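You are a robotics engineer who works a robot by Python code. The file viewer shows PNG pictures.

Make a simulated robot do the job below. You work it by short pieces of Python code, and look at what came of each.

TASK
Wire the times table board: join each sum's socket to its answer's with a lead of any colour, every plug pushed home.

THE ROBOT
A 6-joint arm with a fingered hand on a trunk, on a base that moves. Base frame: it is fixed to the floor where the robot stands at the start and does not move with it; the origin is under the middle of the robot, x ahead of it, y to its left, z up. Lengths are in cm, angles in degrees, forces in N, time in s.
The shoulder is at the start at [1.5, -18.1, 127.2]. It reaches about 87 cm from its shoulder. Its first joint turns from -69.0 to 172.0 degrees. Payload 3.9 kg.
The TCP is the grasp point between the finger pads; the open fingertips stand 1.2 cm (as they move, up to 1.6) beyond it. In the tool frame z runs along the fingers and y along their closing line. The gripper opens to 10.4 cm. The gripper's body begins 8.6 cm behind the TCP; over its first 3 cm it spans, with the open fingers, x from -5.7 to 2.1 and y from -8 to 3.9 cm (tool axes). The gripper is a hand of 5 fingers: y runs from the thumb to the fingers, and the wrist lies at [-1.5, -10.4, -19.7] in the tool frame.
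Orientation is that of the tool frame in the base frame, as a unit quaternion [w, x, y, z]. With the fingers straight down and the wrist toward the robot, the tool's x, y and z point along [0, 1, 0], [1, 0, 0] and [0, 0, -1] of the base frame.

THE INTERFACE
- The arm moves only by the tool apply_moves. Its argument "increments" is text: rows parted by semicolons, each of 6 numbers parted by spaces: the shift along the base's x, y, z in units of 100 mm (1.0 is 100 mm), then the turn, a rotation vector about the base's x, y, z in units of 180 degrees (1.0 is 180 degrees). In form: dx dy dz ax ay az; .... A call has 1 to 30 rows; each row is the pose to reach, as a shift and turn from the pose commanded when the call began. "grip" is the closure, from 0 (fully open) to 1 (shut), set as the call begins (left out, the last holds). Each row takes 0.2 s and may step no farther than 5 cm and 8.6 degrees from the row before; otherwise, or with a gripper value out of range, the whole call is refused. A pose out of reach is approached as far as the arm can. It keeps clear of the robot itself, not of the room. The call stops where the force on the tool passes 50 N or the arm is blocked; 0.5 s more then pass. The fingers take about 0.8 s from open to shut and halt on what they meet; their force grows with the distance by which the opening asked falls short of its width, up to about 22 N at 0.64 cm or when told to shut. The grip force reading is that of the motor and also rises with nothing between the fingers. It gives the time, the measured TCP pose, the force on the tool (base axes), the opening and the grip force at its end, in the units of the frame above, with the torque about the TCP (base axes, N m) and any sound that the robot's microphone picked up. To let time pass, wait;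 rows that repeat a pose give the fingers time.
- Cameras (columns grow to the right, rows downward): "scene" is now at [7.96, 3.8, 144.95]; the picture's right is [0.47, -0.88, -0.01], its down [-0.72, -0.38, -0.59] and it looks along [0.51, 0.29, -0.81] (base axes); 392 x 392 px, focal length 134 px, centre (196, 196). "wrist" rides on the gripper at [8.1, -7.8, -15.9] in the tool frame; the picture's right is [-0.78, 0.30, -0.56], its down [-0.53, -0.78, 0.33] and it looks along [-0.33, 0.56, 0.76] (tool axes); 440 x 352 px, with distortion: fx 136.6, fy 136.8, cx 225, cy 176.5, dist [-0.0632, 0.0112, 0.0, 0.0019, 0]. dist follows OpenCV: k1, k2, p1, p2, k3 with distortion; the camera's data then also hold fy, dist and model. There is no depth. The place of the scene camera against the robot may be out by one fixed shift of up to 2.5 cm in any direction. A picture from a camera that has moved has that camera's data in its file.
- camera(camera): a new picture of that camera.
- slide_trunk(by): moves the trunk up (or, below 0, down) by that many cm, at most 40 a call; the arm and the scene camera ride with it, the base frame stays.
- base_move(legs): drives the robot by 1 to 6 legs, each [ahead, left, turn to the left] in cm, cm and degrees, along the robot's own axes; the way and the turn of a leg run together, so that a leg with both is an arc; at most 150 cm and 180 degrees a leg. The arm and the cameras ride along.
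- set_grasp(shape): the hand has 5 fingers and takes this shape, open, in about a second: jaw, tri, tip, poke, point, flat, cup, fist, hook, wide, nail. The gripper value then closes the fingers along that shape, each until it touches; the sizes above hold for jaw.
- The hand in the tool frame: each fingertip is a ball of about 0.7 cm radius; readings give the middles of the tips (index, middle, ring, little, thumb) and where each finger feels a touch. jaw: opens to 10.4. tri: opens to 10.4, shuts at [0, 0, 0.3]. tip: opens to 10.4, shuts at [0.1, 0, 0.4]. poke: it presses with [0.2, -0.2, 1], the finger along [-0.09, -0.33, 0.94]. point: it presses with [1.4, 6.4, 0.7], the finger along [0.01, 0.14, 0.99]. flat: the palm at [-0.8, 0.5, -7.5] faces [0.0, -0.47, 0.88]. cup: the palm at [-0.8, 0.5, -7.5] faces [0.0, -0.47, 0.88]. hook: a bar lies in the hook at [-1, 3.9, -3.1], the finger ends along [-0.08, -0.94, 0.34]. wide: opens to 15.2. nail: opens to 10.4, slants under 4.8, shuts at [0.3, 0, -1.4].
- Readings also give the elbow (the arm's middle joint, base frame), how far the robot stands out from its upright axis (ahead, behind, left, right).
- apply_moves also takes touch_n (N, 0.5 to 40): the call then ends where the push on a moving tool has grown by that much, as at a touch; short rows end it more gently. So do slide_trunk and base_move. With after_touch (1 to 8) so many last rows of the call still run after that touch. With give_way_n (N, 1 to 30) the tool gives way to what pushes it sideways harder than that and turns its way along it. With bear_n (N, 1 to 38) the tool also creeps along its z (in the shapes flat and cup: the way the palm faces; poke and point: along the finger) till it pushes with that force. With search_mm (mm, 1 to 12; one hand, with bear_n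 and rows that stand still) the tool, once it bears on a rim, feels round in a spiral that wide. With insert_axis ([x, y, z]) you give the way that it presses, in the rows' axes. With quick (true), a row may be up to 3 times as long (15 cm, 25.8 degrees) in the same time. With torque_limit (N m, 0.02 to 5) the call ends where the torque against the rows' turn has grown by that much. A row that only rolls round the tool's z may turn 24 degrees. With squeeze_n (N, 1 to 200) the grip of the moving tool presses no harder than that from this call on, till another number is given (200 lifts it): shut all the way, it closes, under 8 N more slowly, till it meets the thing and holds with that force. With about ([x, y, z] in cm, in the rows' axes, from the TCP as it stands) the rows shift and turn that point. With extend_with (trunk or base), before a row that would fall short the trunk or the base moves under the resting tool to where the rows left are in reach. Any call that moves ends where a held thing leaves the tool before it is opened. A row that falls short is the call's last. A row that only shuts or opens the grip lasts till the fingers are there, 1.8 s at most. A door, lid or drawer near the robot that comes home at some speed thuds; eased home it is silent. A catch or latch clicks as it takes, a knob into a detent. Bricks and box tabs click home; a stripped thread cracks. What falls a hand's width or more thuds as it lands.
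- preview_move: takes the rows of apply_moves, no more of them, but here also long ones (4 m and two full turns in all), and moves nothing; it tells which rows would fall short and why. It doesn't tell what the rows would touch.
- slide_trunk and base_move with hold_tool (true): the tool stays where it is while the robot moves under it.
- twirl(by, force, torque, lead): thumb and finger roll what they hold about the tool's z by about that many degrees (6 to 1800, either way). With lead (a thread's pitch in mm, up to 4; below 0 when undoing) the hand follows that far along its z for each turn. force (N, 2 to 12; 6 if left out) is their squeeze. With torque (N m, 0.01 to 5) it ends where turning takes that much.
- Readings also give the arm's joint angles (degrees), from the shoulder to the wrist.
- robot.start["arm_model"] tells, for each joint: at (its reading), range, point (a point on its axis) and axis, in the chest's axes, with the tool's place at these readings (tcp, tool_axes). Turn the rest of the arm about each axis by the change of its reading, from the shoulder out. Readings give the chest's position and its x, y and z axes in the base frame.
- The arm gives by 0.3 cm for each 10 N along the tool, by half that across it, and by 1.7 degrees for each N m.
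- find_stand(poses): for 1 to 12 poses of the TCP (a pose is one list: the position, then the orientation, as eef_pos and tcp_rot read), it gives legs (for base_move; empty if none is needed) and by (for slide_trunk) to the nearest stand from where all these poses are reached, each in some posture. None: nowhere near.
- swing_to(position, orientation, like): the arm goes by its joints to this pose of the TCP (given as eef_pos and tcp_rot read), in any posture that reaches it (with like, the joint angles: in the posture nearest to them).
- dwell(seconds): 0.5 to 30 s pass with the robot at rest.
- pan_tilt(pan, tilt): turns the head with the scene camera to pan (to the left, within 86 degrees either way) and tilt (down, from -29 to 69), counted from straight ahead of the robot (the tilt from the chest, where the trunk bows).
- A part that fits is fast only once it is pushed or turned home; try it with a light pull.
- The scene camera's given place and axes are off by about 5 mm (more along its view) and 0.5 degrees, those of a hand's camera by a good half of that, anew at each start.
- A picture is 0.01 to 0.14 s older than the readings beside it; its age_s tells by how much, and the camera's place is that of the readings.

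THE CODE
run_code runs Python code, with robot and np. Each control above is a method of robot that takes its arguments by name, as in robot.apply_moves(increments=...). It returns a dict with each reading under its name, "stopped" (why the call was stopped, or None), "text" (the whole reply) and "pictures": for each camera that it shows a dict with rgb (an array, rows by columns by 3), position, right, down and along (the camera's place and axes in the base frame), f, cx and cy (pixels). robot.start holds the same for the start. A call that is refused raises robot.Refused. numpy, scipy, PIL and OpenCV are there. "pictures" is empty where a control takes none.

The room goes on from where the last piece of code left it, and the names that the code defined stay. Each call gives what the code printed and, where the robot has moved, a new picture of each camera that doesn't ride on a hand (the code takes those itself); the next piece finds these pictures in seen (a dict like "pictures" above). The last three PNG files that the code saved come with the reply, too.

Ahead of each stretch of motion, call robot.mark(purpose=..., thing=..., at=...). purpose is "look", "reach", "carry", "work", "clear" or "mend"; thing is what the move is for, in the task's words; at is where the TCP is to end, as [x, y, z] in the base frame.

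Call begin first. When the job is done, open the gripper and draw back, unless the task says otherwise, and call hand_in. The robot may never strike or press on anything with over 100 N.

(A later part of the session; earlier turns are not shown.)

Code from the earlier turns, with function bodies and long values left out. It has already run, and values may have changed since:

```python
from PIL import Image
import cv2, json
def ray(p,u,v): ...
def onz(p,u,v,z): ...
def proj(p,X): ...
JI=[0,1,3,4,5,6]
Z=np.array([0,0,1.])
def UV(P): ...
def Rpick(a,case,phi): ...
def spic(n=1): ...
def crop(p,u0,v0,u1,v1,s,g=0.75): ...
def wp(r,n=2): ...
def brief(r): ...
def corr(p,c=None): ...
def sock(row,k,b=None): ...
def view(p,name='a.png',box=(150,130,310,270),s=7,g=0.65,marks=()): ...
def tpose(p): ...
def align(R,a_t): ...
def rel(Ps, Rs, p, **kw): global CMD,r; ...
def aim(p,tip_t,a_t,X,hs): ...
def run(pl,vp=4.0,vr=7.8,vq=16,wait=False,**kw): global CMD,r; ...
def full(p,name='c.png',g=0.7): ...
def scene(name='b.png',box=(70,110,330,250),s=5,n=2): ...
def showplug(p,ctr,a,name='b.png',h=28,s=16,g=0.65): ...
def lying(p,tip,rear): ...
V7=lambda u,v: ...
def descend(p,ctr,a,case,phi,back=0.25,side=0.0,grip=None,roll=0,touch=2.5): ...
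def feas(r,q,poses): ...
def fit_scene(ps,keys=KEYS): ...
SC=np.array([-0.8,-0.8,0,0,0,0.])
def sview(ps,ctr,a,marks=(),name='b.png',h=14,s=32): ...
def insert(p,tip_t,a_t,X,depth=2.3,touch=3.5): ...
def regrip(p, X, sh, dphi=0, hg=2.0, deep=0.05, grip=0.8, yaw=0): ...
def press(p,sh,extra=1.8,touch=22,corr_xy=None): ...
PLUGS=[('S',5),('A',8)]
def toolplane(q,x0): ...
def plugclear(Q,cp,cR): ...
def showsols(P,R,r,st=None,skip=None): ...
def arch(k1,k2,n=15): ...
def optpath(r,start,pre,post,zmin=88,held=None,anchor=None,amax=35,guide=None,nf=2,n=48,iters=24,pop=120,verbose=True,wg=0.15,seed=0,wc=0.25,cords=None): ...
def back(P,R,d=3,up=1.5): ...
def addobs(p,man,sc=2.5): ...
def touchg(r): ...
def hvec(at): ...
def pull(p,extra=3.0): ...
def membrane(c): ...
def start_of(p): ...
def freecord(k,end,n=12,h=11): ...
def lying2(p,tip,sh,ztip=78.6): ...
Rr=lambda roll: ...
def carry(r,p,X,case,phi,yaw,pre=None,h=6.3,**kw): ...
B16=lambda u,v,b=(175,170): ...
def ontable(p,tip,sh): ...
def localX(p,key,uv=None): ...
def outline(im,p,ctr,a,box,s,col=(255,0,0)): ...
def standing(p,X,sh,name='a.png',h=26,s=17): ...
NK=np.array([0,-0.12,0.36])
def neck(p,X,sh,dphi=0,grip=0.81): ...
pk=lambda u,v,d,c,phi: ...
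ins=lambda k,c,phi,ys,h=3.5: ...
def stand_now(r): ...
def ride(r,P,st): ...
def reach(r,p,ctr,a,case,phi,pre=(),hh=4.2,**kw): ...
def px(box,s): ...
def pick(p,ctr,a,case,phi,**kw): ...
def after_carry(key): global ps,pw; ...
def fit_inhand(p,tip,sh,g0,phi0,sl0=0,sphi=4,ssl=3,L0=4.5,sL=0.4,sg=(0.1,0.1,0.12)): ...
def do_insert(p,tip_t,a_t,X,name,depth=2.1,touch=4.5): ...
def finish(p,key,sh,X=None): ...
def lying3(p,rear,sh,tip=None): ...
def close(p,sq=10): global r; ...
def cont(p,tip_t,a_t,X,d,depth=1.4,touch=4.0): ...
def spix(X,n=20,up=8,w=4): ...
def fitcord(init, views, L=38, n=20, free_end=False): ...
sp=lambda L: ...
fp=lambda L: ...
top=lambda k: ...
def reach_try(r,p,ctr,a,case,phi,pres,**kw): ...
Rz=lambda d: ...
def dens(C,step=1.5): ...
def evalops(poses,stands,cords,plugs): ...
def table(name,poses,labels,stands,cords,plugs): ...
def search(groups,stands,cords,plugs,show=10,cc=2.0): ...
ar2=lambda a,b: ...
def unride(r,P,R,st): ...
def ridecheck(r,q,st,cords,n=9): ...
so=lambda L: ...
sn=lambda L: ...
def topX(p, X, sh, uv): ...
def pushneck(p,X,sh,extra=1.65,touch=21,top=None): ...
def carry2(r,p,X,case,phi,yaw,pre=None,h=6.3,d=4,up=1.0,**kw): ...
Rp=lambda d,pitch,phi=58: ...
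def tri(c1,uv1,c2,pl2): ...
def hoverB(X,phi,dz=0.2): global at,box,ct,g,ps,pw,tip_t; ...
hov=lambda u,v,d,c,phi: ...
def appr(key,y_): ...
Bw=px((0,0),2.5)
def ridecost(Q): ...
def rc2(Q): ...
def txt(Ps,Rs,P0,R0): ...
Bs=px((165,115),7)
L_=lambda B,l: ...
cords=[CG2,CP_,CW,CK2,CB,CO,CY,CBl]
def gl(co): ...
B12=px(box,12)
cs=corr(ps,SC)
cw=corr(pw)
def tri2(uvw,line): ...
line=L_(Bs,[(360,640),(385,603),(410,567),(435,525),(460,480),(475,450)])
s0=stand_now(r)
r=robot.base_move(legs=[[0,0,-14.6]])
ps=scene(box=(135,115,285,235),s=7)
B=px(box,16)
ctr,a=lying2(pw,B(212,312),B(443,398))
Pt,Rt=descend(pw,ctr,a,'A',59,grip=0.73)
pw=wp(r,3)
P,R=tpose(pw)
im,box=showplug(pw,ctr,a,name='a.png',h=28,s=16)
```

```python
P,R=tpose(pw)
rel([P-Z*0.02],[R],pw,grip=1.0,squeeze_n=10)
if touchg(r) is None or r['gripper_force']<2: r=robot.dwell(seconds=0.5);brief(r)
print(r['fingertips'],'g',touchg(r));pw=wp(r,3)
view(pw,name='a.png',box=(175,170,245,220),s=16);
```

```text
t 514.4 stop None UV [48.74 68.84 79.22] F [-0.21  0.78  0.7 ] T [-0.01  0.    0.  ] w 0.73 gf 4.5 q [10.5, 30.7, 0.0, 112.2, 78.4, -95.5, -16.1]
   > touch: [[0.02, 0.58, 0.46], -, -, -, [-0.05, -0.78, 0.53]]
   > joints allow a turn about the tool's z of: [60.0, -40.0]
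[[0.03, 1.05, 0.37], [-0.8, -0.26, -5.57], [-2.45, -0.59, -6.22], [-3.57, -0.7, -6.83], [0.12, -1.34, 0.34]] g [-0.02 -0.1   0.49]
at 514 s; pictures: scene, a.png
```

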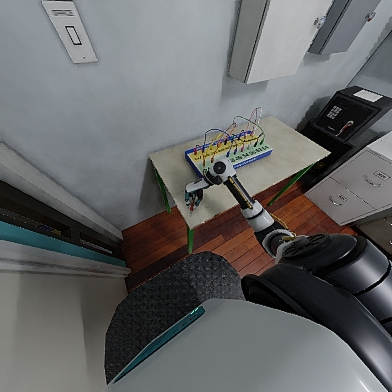

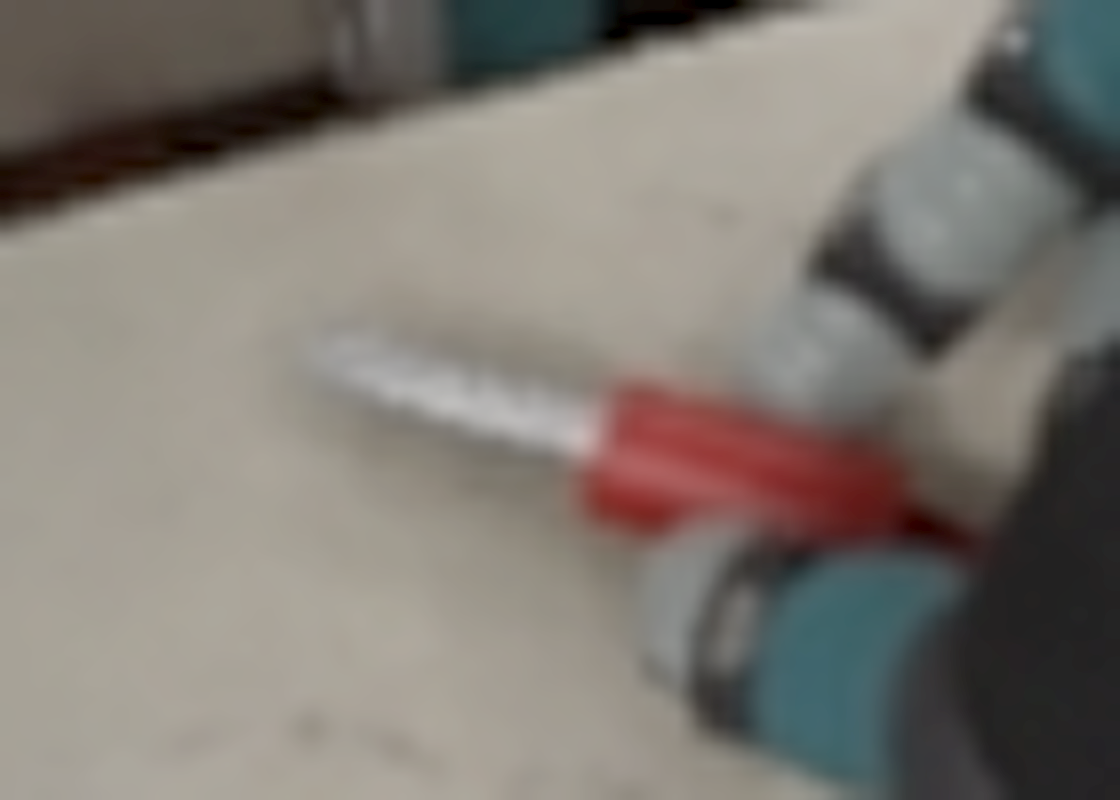

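```python
ontable(pw,B16(300,352),B16(597,441))
P,R=tpose(pw);X=sock('A',2);CORDS=[dens(c_) for c_ in cords]
for y_ in (84,87,90,93):
    o,QQ=evalops(appr(('A',2),y_),[stand_now(r)],cords,PLUGS);print(y_,np.round(o[0],1).tolist())
pl=carry2(r,pw,X,'A',58,89,pre=[(P+Z*3,R)],zmin=85,wc=1,d=4,up=0.8,h=6.1,anchor=top(('S',0)),amax=32)
print(np.round(pl['Q'][::9][:,JI]))
```

```text
on table: tip [ 3.87 -0.11  2.98] sh [ 1.36 -0.03  1.44] phi 58.5 slope -1.6 len 2.94
84 [[7.1, 7.8, 17.4, 6.2, 2.6, 16.6], [25.9, 6.8, 14.3, 3.7, -0.1, 12.5], [31.6, 3.4, 11.4, 1.2, 0.2, 11.8]]
87 [[13.4, 7.8, 17.1, 6.4, 2.7, 16.1], [30.7, 6.8, 14.0, 3.8, -0.1, 11.8], [36.2, 3.4, 11.1, 1.3, 0.1, 11.1]]
90 [[18.0, 7.8, 16.8, 6.6, 2.8, 15.1], [35.5, 6.8, 13.7, 3.8, -0.1, 11.0], [37.3, 3.4, 10.8, 1.5, 0.0, 10.3]]
93 [[23.2, 7.8, 16.4, 6.7, 2.9, 14.1], [38.3, 6.8, 13.4, 3.7, -0.1, 10.2], [34.6, 3.4, 10.5, 1.6, -0.0, 9.5]]
ok True cost 30.2 marg 14 det -17.1..-4.9 hand 1.0 arm 8.0 rows 19 end [  11.   66.   86.  119.  -52. -131.]
    hand table 1.0 step 0 part 5
    (49 69 79.2) (49 69 82.3) (50 67 84.2) (51 64 86.1) (53 60 87.7) (55 57 88.9) (56 54 90.2) (57 51 92.0) (58 50 92.7) (60 47 92.1) (61 44 90.5) (61 42 89.9) (63 41 89.6)
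    plugs [10.2 11.9 11.1 10.2  9.9  8.7  7.9  7.4  6.1  4.1  4.2  2.7] 
    cords [6.  5.8 4.7 4.3 4.3 3.1 3.2 3.  2.3 3.  2.5 1.6]
   [  12.   61.   83.  116.  -54. -134.] e 0.00 marg 38 det -12.5 hand 3.1 arm 10.9
every row is in reach
    tip (45 72 78.7) (45 72 81.8) (46 69 83.4) (47 66 84.7) (49 62 85.5) (51 59 86.1) (53 55 86.7) (55 52 87.9) (57 50 88.1) (59 48 87.2) (61 44 85.7) (62 42 85.0) (63 41 84.7)
[[  10.   31.  111.   79.  -95.  -17.]
 [  12.   36.  115.   84.  -95.  -14.]
 [  16.   43.  110.   95.  -93.  -29.]
 [  19.   50.  104.  104.  -91.  -48.]
 [  22.   54.   99.  107.  -90.  -65.]
 [  24.   59.   94.  110.  -90.  -83.]
 [  20.   66.   92.  119.  -83. -103.]
 [   6.   76.   92.  136.  -61. -129.]
 [  -6.   84.   91.  149.  -42. -147.]
 [  -3.   80.   89.  142.  -43. -145.]]
at 514 s; pictures: scene
```

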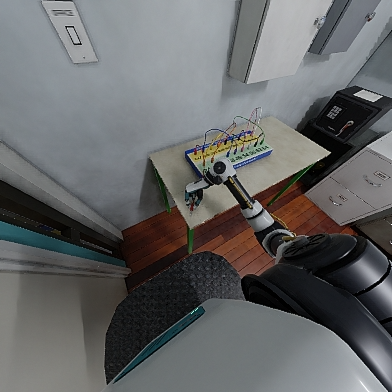

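```python
pl=carry2(r,pw,X,'A',58,92,pre=[(P+Z*3,R)],zmin=84.6,wc=4,d=4,up=0.6,h=6.1,anchor=top(('S',0)),amax=33,iters=32)
print(np.round(pl['Q'][::9][:,JI]))
```

```text
ok True cost 34.0 marg 20 det -17.1..-6.7 hand 1.0 arm 8.0 rows 18 end [  14.   64.   83.  118.  -58. -133.]
    hand table 1.0 step 0 part 5
    (49 69 79.2) (49 69 82.3) (49 67 84.1) (51 63 86.1) (53 60 87.9) (54 56 89.4) (56 53 90.9) (57 50 92.6) (58 49 93.4) (60 47 92.5) (61 44 90.7) (61 42 89.7) (63 41 89.4)
    plugs [10.2 11.9 11.4 11.  10.6  9.2  8.4  8.   6.1  4.1  4.   2.5] 
    cords [6.  5.8 5.1 5.4 5.1 4.7 3.8 3.5 2.7 2.8 2.6 1.9]
   [  15.   60.   79.  116.  -59. -137.] e 0.00 marg 35 det -14.0 hand 3.1 arm 10.6
every row is in reach
    tip (45 72 78.7) (45 72 81.8) (45 69 83.2) (47 65 84.4) (49 62 85.3) (51 58 86.0) (53 54 86.9) (55 50 88.2) (57 49 88.7) (59 47 87.6) (61 44 85.9) (62 42 84.8) (63 41 84.5)
[[  10.   31.  111.   79.  -95.  -17.]
 [  12.   36.  115.   85.  -95.  -14.]
 [  14.   45.  110.   98.  -90.  -34.]
 [  16.   54.  105.  108.  -85.  -58.]
 [  18.   60.  101.  113.  -84.  -76.]
 [  19.   65.   96.  116.  -83.  -93.]
 [  17.   70.   93.  122.  -79. -110.]
 [   8.   76.   91.  133.  -64. -130.]
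 [  -1.   80.   89.  142.  -49. -144.]
 [   1.   77.   86.  138.  -49. -144.]]
at 514 s; pictures: scene
```

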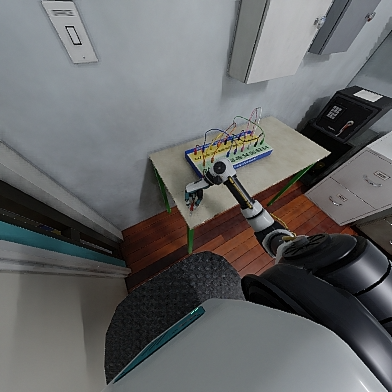

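```python
robot.mark(purpose='carry',thing='red plug to the 42 socket',at=(X+Z*6.1).tolist())
run(pl,3.0);after_carry(('A',2));ps=scene(box=(150,110,270,200),s=9)
```

```text
t 518.7 stop None UV [65.39 41.9  89.06] F [ 0.1  -0.03 -0.1 ] T [ 0.04  0.01 -0.01] w 0.72 gf 4.3 q [14.1, 64.7, 0.0, 84.9, 117.5, -57.0, -131.4]
   > touch: [[0.03, 0.52, 0.49], -, -, -, [0.12, -0.67, 0.55]]
   > joints allow a turn about the tool's z of: [40.0, -80.0]
rows 19 err [ 0.22 -0.11 -0.07] [-0.03  0.2  -0.17]
[[0.08, 1.0, 0.36], [-0.74, -0.24, -5.59], [-2.51, -0.45, -6.35], [-3.58, -0.68, -6.91], [0.12, -1.32, 0.32]] [ 0.07 -0.08  0.52]
at 519 s; pictures: scene, a.png, c.png, b.png
```

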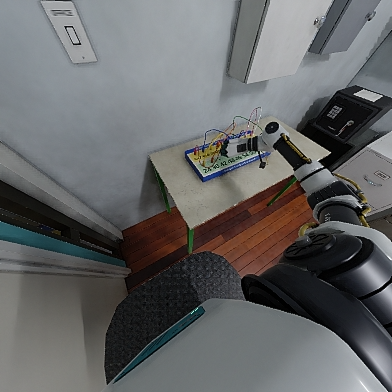

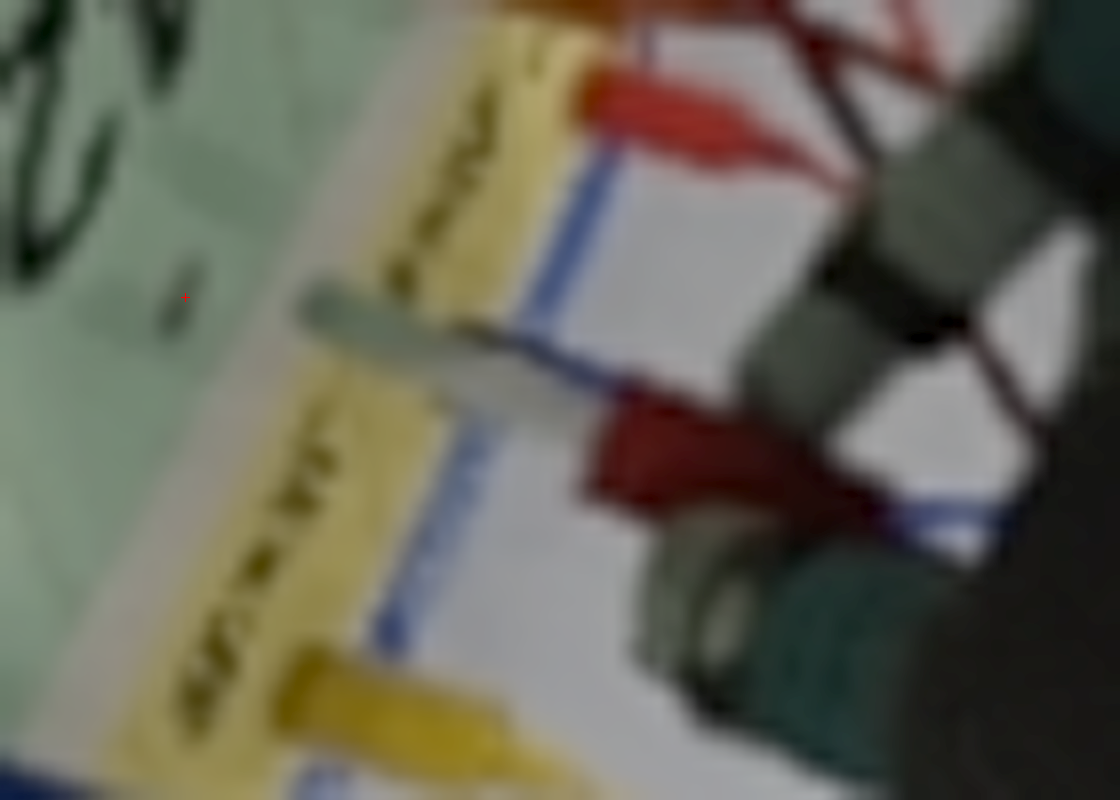

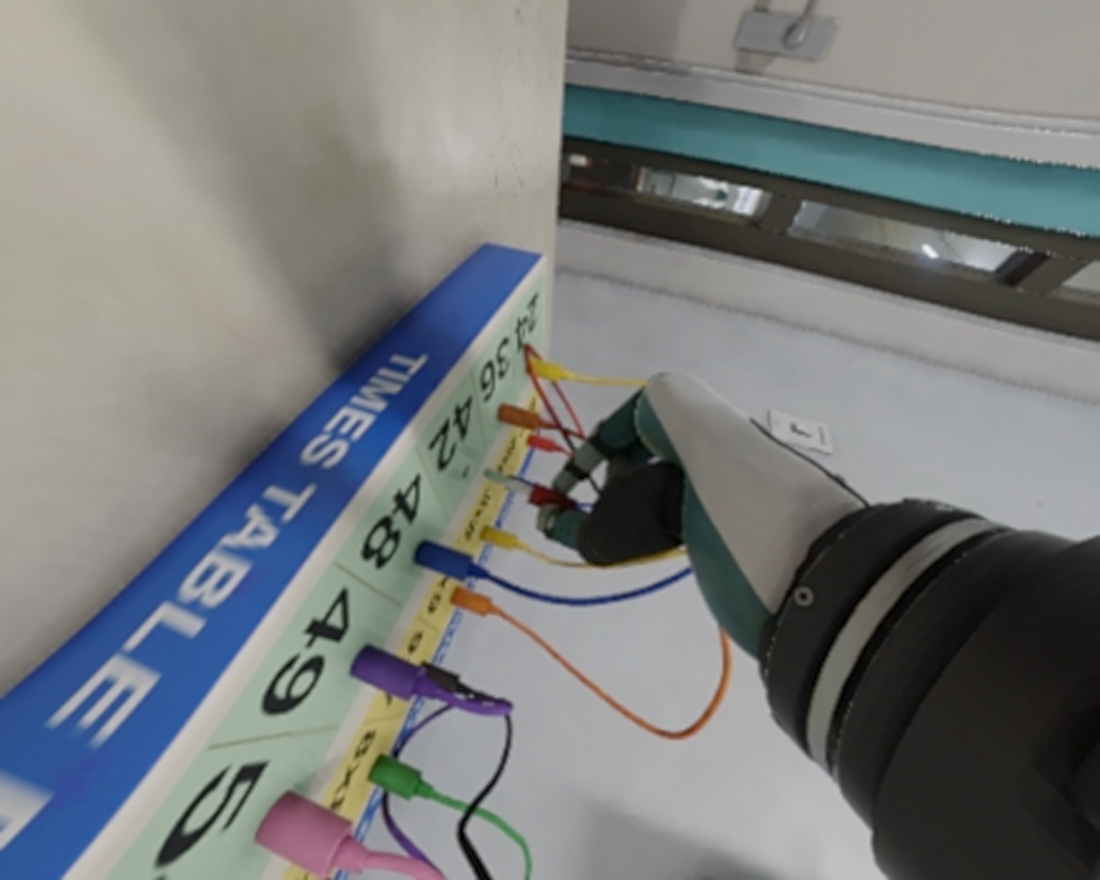

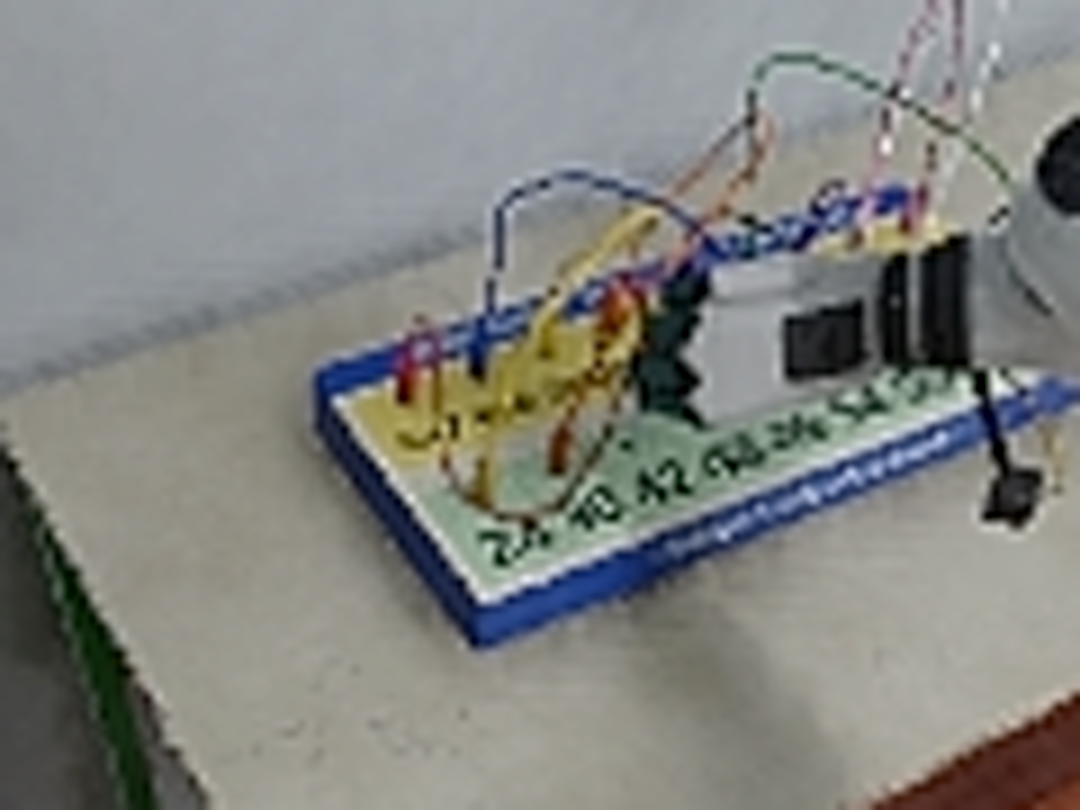

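```python
key=('A',2);g0=touchg(r)*[1,0,1]+[0,-0.05,0]
fits=[]
for sphi,ssl in ((0.3,20),(4,3),(20,0.3)):
    fits.append(fit_inhand(pw,B16(301,304),B16(600,440),g0,58.0,sl0=0,sphi=sphi,ssl=ssl,L0=4.6,sL=0.15))
ps=spic(8);bx=(207,143,235,167);s_=36
im=crop(ps,*bx,s_,0.75).copy();cs=corr(ps,SC);P,R=tpose(pw)
Image.fromarray(im).save('c.png')
for (t_,a_),col in zip(fits,((255,0,0),(255,255,0),(0,255,255))):
    pts=proj(cs,np.array([P+R@t_,P+R@(t_-3*a_)]));pp=[(int((u-bx[0]+.5)*s_),int((v-bx[1]+.5)*s_)) for u,v in pts];cv2.line(im,pp[0],pp[1],col,1);print(UV(P+R@t_))
for k_ in (('A',2),('A',1)):
    u,v=proj(cs,sock(*k_))[0];cv2.drawMarker(im,(int((u-bx[0]+.5)*s_),int((v-bx[1]+.5)*s_)),(255,0,255),cv2.MARKER_CROSS,15,1)
Image.fromarray(im).save('b.png')
```

```text
g [ 0.1  -0.16  0.51] phi 58.1 slope 5.4 L 4.61 tip [3.99 0.28 2.93] sd [0.04 0.07 0.1 ] res [ 1.49  1.31 -1.24 -1.59  0.22 -1.11 -0.09  0.3   0.27  0.06]
g [ 0.05 -0.14  0.54] phi 63.7 slope 3.0 L 4.56 tip [4.14 0.1  2.55] sd [0.07 0.1  0.19] res [ 0.26  0.76 -0.17 -1.14 -0.22 -0.92  0.17  1.44  1.   -0.27]
g [ 0.02 -0.13  0.58] phi 70.9 slope 0.0 L 4.52 tip [ 4.3  -0.13  2.06] sd [0.06 0.07 0.18] res [-0.73  0.22  0.77 -0.67 -0.51 -0.79  0.49  0.64  0.12 -0.52]
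[65.53 42.26 84.21]
[65.14 42.07 84.29]
[64.64 41.83 84.41]
at 519 s; pictures: c.png, b.png
```

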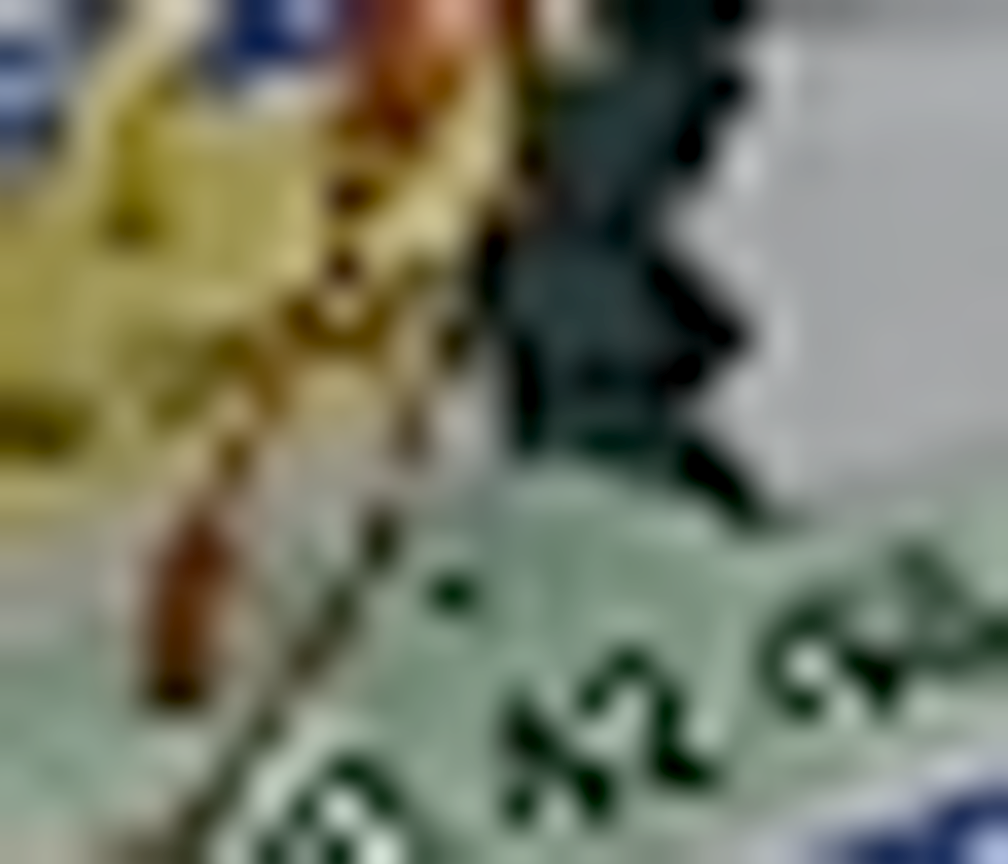

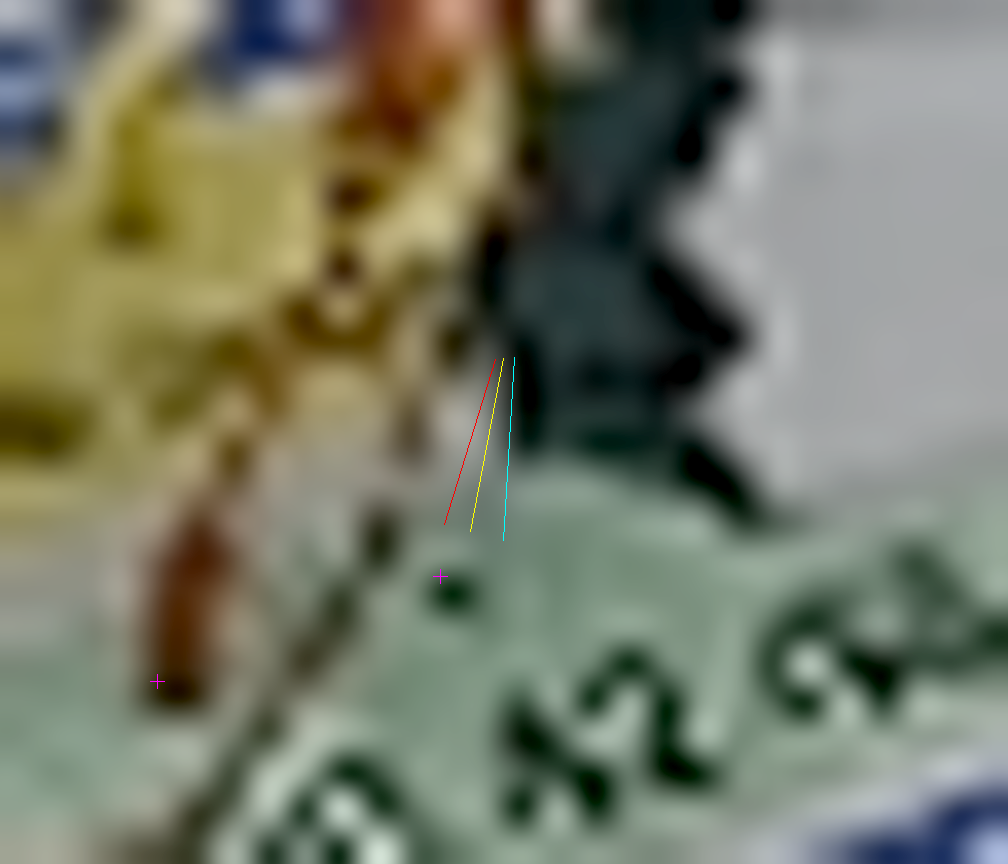

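```python
ps=spic(14);bx=(214,150,226,162);s_=70
g_=ps['rgb'].astype(np.float32)[bx[1]:bx[3],bx[0]:bx[2]]
print(np.round(g_.mean(2)).astype(int))
im=np.clip((cv2.resize(g_,None,fx=s_,fy=s_,interpolation=cv2.INTER_CUBIC)-80)*3.2,0,255).astype(np.uint8).copy()
for (t_,a_),col in zip(fits,((255,0,0),(255,255,0),(0,255,255))):
    pts=proj(cs,np.array([P+R@t_,P+R@(t_-3*a_)]))+[0.36,0.4];print(np.round(pts-bx[:2],2).tolist());pp=[(int((u-bx[0]+.5)*s_),int((v-bx[1]+.5)*s_)) for u,v in pts];cv2.line(im,pp[0],pp[1],col,1)
Image.fromarray(im).save('b.png')
pw=wp(r,10);view(pw,name='a.png',box=(188,180,224,208),s=30,g=0.7);
```

```text
[[124 125  21  97  52  59   2  29  29  30  22   3]
 [ 86  32 101  43  73  69   7  33  29  31  30   4]
 [ 63  35  35  44 106  15  37   4  33  26  31  16]
 [ 47  97 119  86  93  67  77   1  19   4  11   0]
 [ 63 107 116 110  56 137 103   4  24  26  23  18]
 [107 112 124 100  53 120 109  27  45  16  11  17]
 [116 116 117 107 101 106  93 105 116 109  72  48]
 [108 116 122  34  82  90  84  98  98 102 116 128]
 [112  91 108  24 100 106  89  95  90 102  99 108]
 [ 83  95  38  99  98  10  69 108  94 108 106 105]
 [ 89  59  38 103 112 104  87 107 102 115 122 113]
 [ 85  35  88 103  98 106 110 115 113  81  15  84]]
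[[5.21, 7.46], [6.64, 2.87]]
[[5.93, 7.68], [6.86, 2.85]]
[[6.86, 7.91], [7.14, 2.84]]
at 519 s; pictures: b.png, a.png
```

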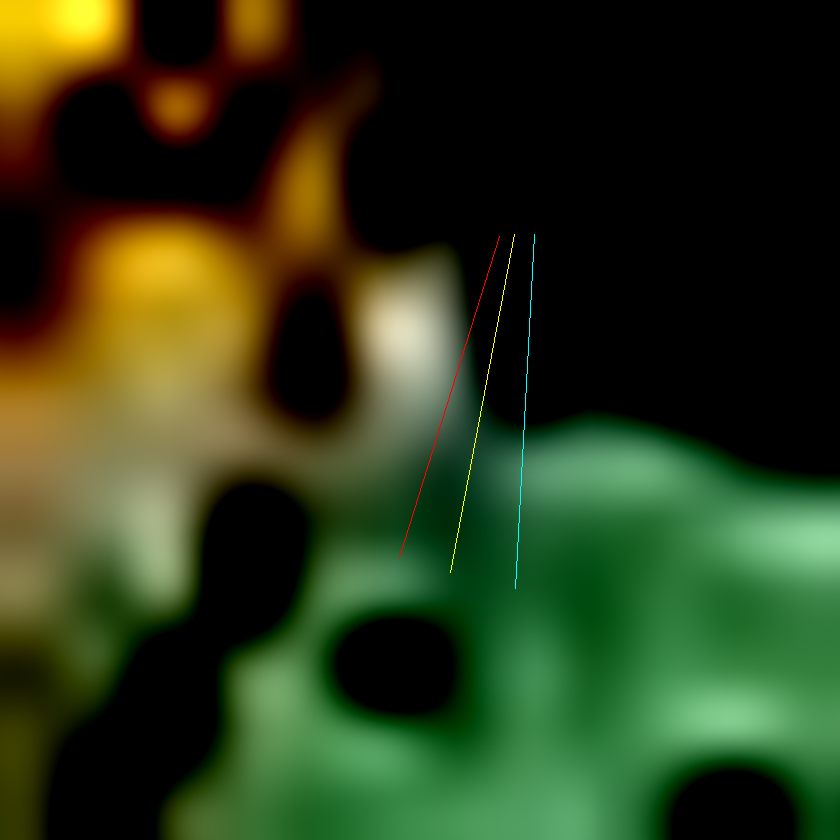

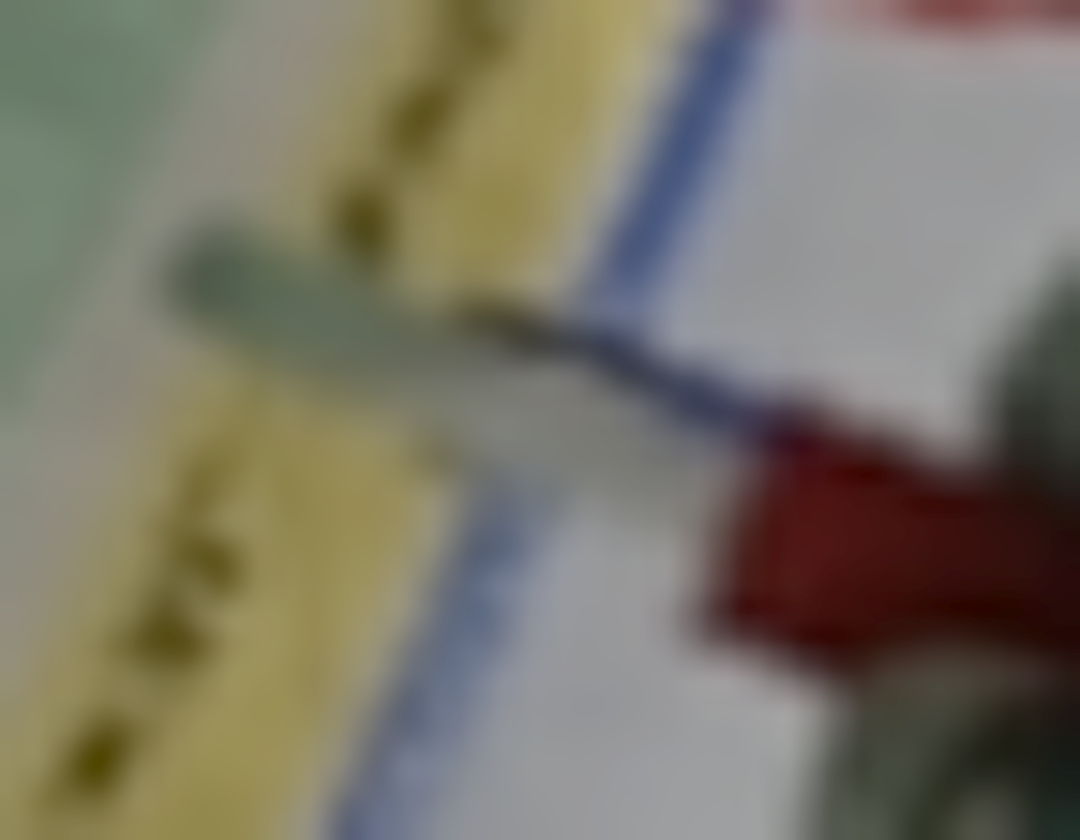

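```python
tip_t,a_t=fit_inhand(pw,B16(301,304),B16(600,440),g0,65.3,sl0=2,sphi=0.7,ssl=4,L0=4.6,sL=0.2)
X=localX(pw,key,B16(180,300));P,R=tpose(pw);R1=align(R,a_t)
print(feas(r,np.array(r['joint angles']),[(X+Z*0.6-R1@tip_t,R1),(X-Z*1.3-R1@tip_t,R1),(X+Z*3.1-R1@NK,R1)]))
o,QQ=evalops([(X-Z*1.3-R1@tip_t,R1),(X+Z*3.1-R1@NK,R1)],[stand_now(r)],cords,PLUGS);print(np.round(o[0],1))
```

```text
g [ 0.05 -0.15  0.56] phi 65.4 slope 2.7 L 4.54 tip [4.17 0.06 2.45] sd [0.04 0.07 0.11] res [ 0.12  0.41  0.   -0.85 -0.24 -1.03  0.34  0.08  0.18 -0.3 ]
socket off [ 0.01 -0.04 -0.03]
   [   9.   66.   85.  126.  -50. -145.] e 0.01 marg 27 det -10.7 hand 5.5 arm 12.4
   [  10.   63.   83.  124.  -51. -146.] e 0.00 marg 26 det -11.8 hand 3.6 arm 11.0
   [  10.   62.   82.  123.  -52. -146.] e 0.01 marg 26 det -12.1 hand 3.3 arm 10.6
True
[[24.9  3.6 11.   1.9 -0.  11.8]
 [24.9  3.3 10.7  1.7 -0.1 11.6]]
at 519 s; pictures: none, as the robot has not moved
```

```python
robot.mark(purpose='work',thing='red plug into the 42 socket',at=(X+Z*3.5).tolist())
Ps,Rs=aim(pw,tip_t,a_t,X,[(0.3,1.15),(0.65,0.9),(0.9,0.6),(1,0.35)])
rel(Ps,Rs,pw,touch_n=3)
pw=wp(r,8);P,R=tpose(pw);print('tip - socket',UV(P+R@tip_t-X),touchg(r))
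view(pw,name='a.png',box=(175,170,245,220),s=16,g=0.7,marks=[X]);ps=spic(10);bx=(207,143,235,167);Image.fromarray(crop(ps,*bx,36,0.75)).save('b.png')
```

```text
t 520.8 stop None UV [65.08 42.25 88.22] F [ 0.47 -0.95 -0.2 ] T [ 0.01 -0.03 -0.03] w 0.67 gf 5.3 q [8.3, 66.4, 0.0, 86.2, 125.3, -49.0, -144.0]
   > touch: [[0.01, 0.58, 0.45], -, -, -, [0.03, -0.73, 0.51]]
   > joints allow a turn about the tool's z of: [40.0, -90.0]
tip - socket [-0.    0.15  0.46] [ 0.02 -0.08  0.48]
at 521 s; pictures: scene, a.png, b.png
```

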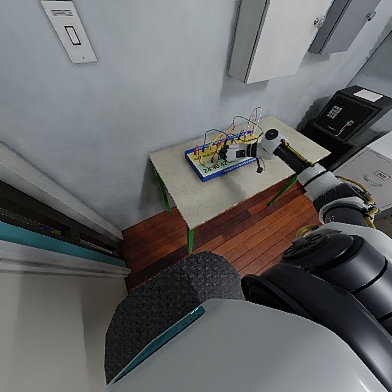

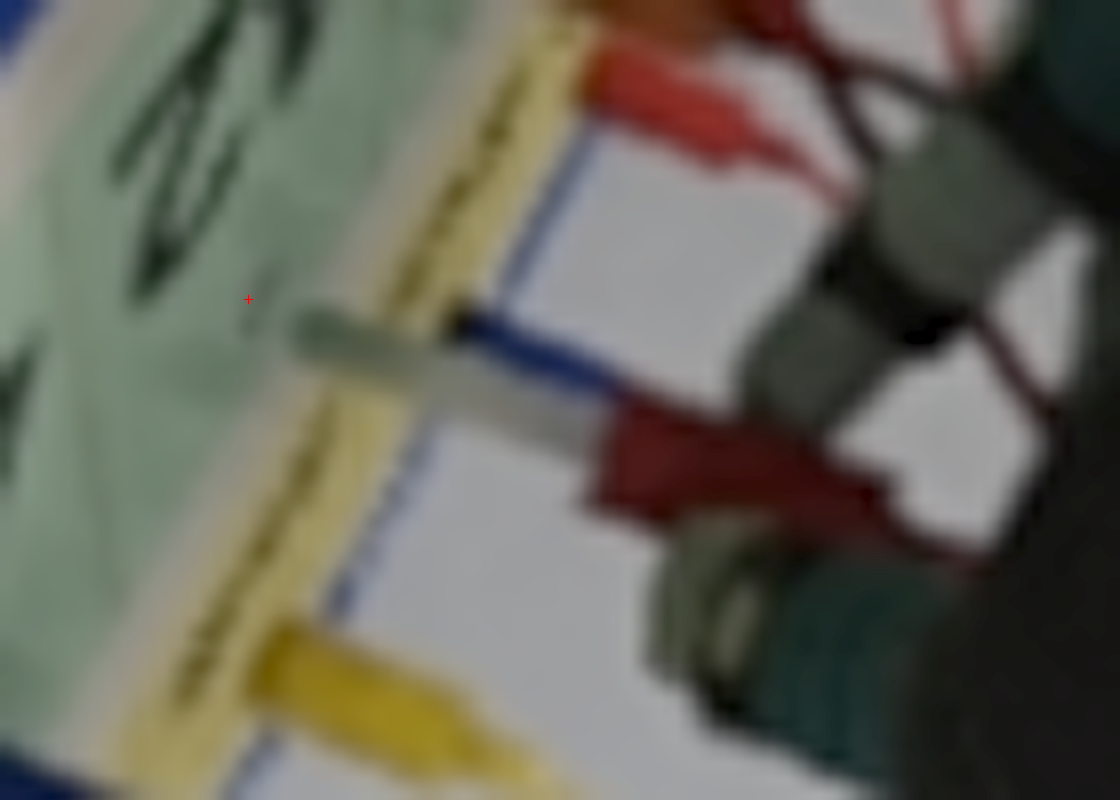

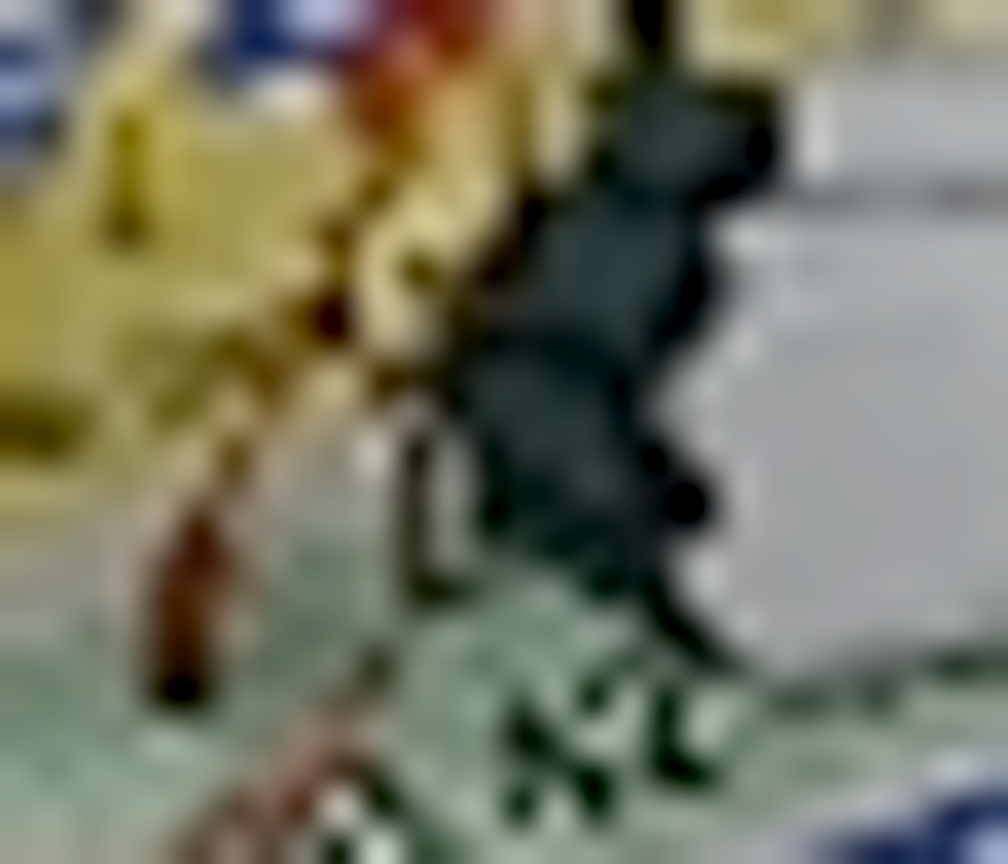

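```python
g0=np.array([0.04,-0.1,0.5])
for p0,sp in ((60,20),(65.3,1.0)):
    tip_t,a_t=fit_inhand(pw,B16(294,327),B16(602,448),g0,p0,sl0=0,sphi=sp,ssl=4,L0=4.6,sL=0.2)
X=localX(pw,key,B16(257,302));P,R=tpose(pw);print('tip - socket',UV(P+R@tip_t-X))
```

```text
g [ 0.01 -0.17  0.53] phi 66.3 slope -0.5 L 4.53 tip [ 4.16 -0.2   2.35] sd [0.1  0.13 0.29] res [ 0.03  0.17  0.01 -0.49 -0.27 -0.68  0.21  0.31 -0.12 -0.33]
g [ 0.02 -0.17  0.52] phi 65.4 slope -0.1 L 4.54 tip [ 4.14 -0.18  2.41] sd [0.05 0.07 0.12] res [ 0.15  0.25 -0.11 -0.56 -0.23 -0.68  0.16  0.08 -0.03 -0.3 ]
socket off [ 0.03 -0.02  0.08]
tip - socket [-0.05 -0.11  0.52]
at 521 s; pictures: none, as the robot has not moved
```

```python
hs=[(0.7,0.42),(1,0.28)]+[(1,h) for h in (0.12,-0.03,-0.2,-0.4,-0.6,-0.85,-1.1,-1.3,-1.5)]
Ps,Rs=aim(pw,tip_t,a_t,X,hs)
rel(Ps,Rs,pw,touch_n=4.0)
pw=wp(r,5);P,R=tpose(pw);print('tip - socket',UV(P+R@tip_t-X))
showplug(pw,P+R@(tip_t-a_t*4.4),R@a_t,name='a.png',h=26,s=17);
```

```text
t 523.5 stop stopped in row 11: the force on the tool changed by as much as was asked; the commanded pose now lies on the row's line, as far along as the tool got UV [65.13 42.16 86.76] F [-1.55 -1.14  0.7 ] T [ 0.01 -0.03  0.01] w 0.8 gf 7.4 q [9.9, 63.4, 0.0, 82.2, 126.7, -51.9, -146.6]
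   > touch: [[0.13, 0.49, 0.49], -, -, -, [-0.09, -0.81, 0.53]]
   > joints allow a turn about the tool's z of: [40.0, -90.0]
   > stopped in row 11: the force on the tool changed by as much as was asked; the commanded pose now lies on the row's line, as far along as the tool got
tip - socket [-0.04 -0.05 -0.92]
at 523 s; pictures: scene, a.png
```

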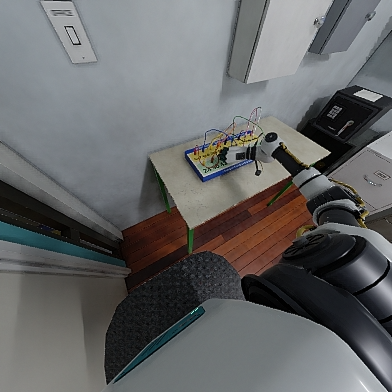

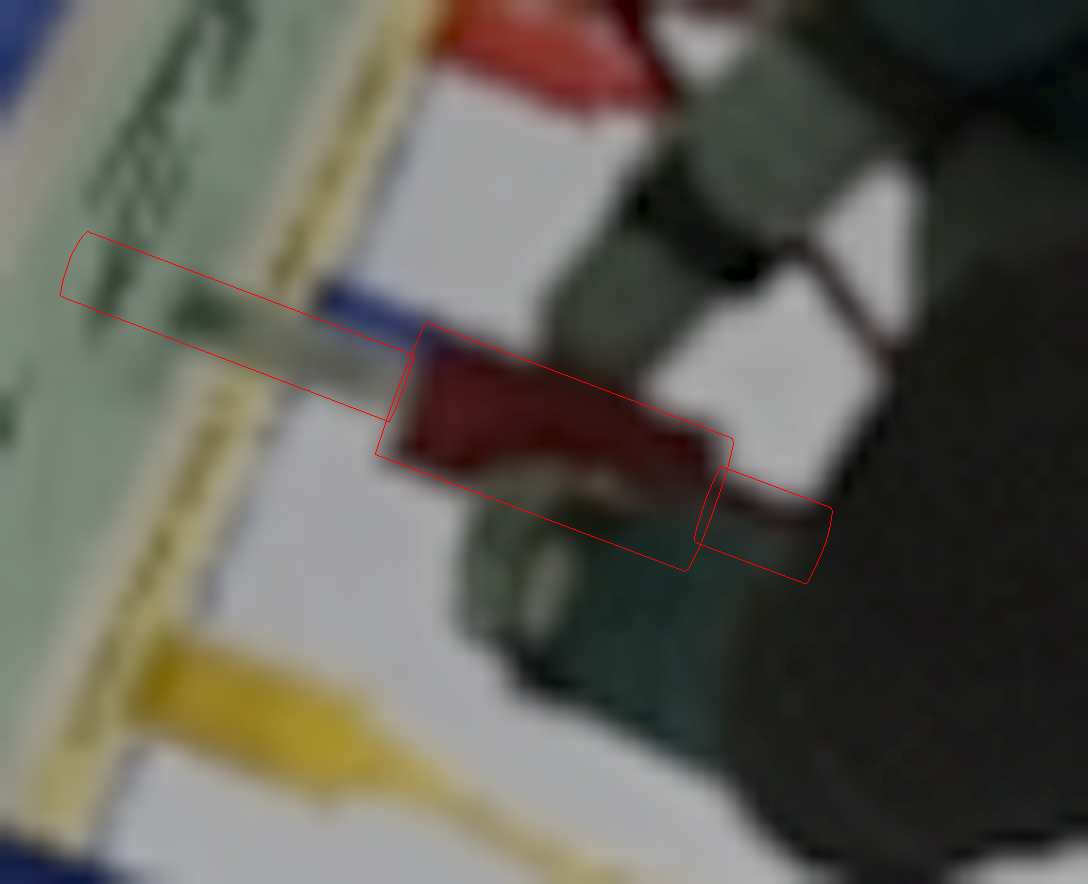

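```python
P,R=tpose(pw)
rel([P-Z*0.15,P-Z*0.3,P-Z*0.45,P-Z*0.6],[R]*4,pw,touch_n=4.5)
pw=wp(r,4);P,R=tpose(pw);print('tip - socket',UV(P+R@tip_t-X))
showplug(pw,P+R@(tip_t-a_t*4.4),R@a_t,name='a.png',h=26,s=17);
```

```text
t 524.9 stop stopped in row 4: the force on the tool changed by as much as was asked; the commanded pose now lies on the row's line, as far along as the tool got UV [65.18 42.2  86.64] F [-1.71 -0.58  3.  ] T [ 0.07  0.03 -0.02] w 0.56 gf 10.2 q [9.8, 63.3, 0.0, 82.2, 126.8, -51.8, -146.8]
   > touch: [[0.25, 0.55, 0.63], -, -, -, [-0.08, -0.84, 0.46]]
   > joints allow a turn about the tool's z of: [40.0, -90.0]
   > stopped in row 4: the force on the tool changed by as much as was asked; the commanded pose now lies on the row's line, as far along as the tool got
tip - socket [-0.11  0.05 -0.84]
at 525 s; pictures: scene, a.png
```

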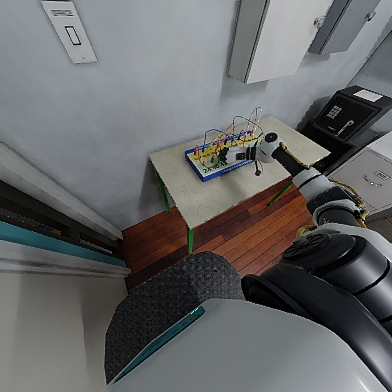

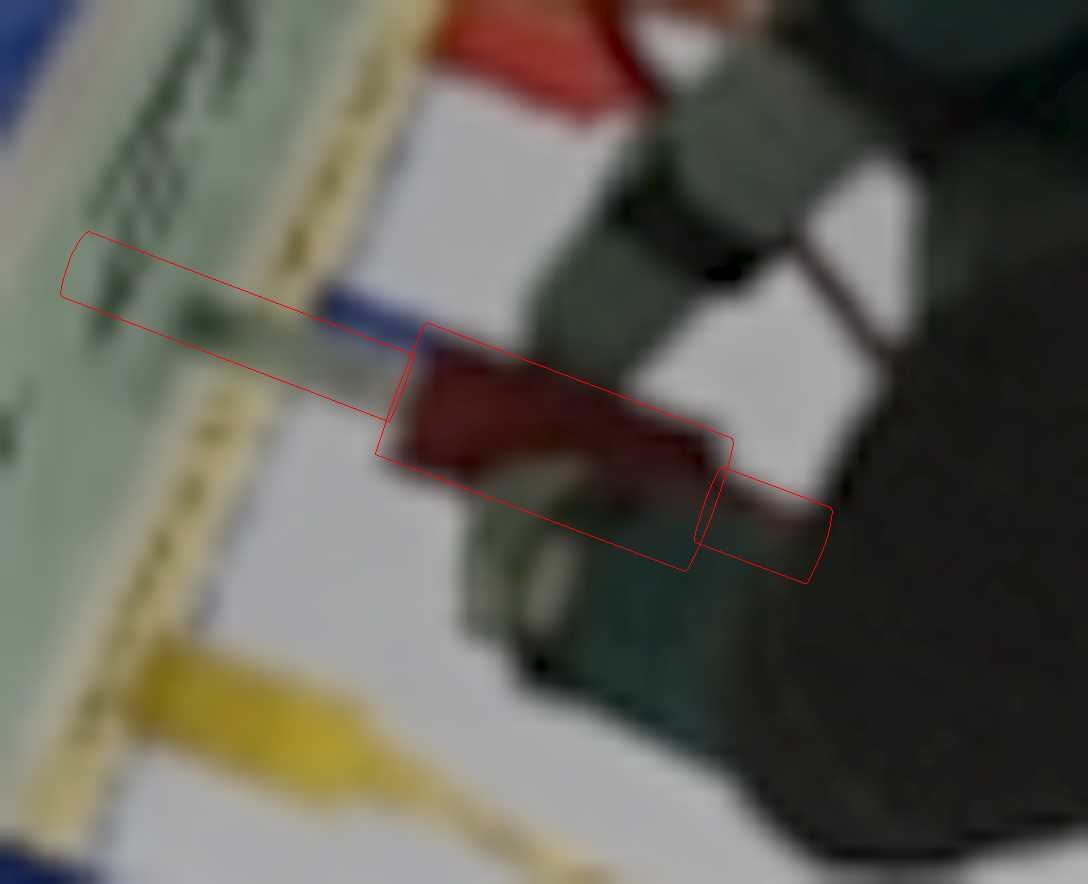

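```python
pw=neck(pw,X,2.0);standing(pw,X,2.0);print(r['fingertips'])
```

```text
t 526.6 stop None UV [65.45 42.07 88.2 ] F [-0.1  -1.53  1.7 ] T [-0.   -0.01 -0.02] w 2.04 gf 0.1 q [10.6, 64.6, 0.0, 83.1, 126.7, -51.8, -144.8]
   > joints allow a turn about the tool's z of: [40.0, -90.0]
pinch point - socket [0.06 0.05 5.18]
[[-0.03, 1.69, 0.36], [-0.79, -0.37, -4.75], [-2.46, -0.66, -5.49], [-3.58, -0.84, -6.17], [-0.01, -1.82, 0.33]]
at 527 s; pictures: scene, a.png
```

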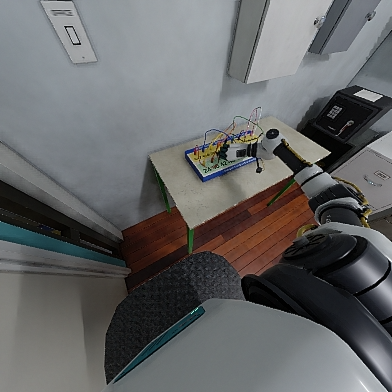

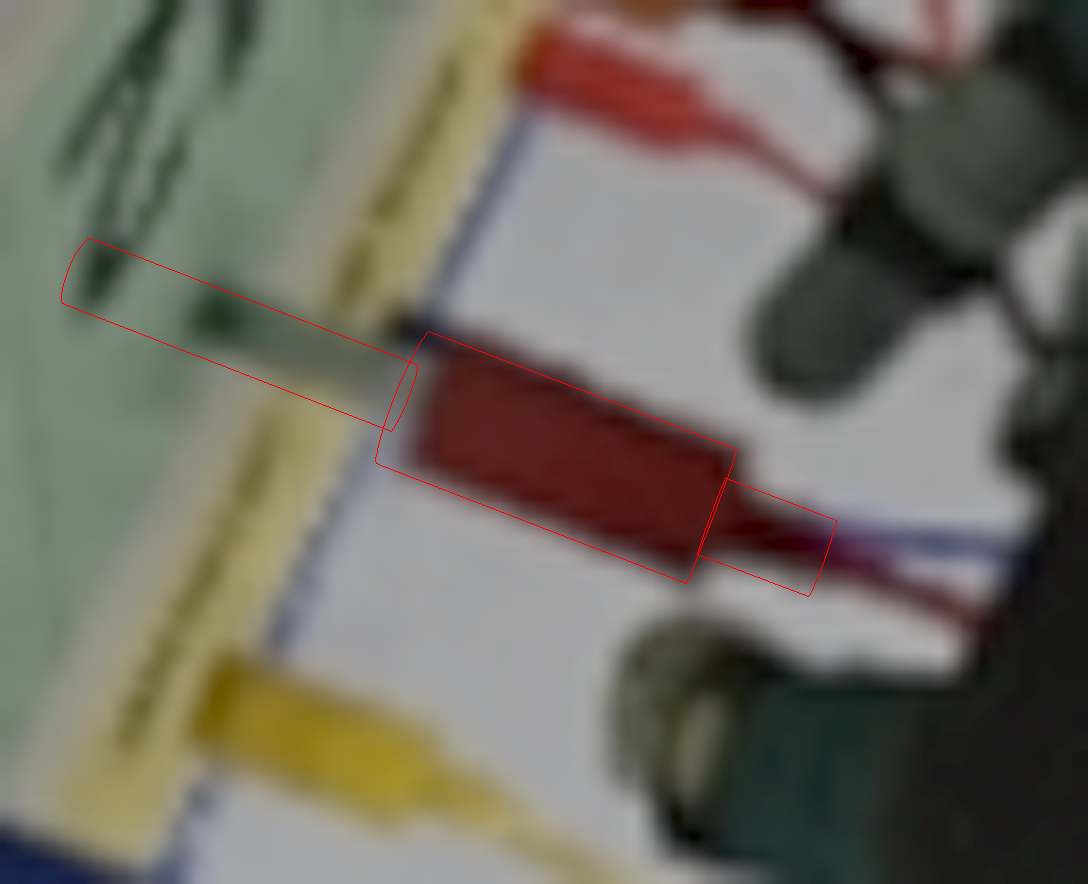

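```python
robot.mark(purpose='work',thing='push red plug home in the 42 socket',at=(X+Z*3.5).tolist())
pw=finish(pw,key,2.1,X=X);full(pw);ps=scene(box=(150,110,270,200),s=9)
```

```text
t 530.0 stop None UV [65.36 42.07 85.71] F [-1.87 -0.02 16.3 ] T [ 0.05 -0.08 -0.03] w 0.46 gf 9.7 q [11.7, 60.6, 0.0, 79.3, 125.0, -53.9, -148.5]
   > touch: [[0.11, 0.48, 0.35], -, -, -, [-0.35, -0.68, 0.26]]
   > joints allow a turn about the tool's z of: [40.0, -80.0]
   > heard: snap
pinch point - socket [-0.07  0.04  2.57]
t 531.0 stop None UV [65.56 41.9  86.52] F [0.13 0.48 0.6 ] T [ 0.   -0.02  0.  ] w 0.33 gf 4.3 q [11.0, 62.4, 0.0, 81.2, 125.5, -52.9, -146.5]
   > touch: [[0.28, 0.27, 0.45], -, -, -, [0.18, -0.43, 0.33]]
   > joints allow a turn about the tool's z of: [40.0, -90.0]
TCP [65.32 42.06 86.56]
HOME ('A', 2)
at 531 s; pictures: scene, a.png, c.png, b.png
```

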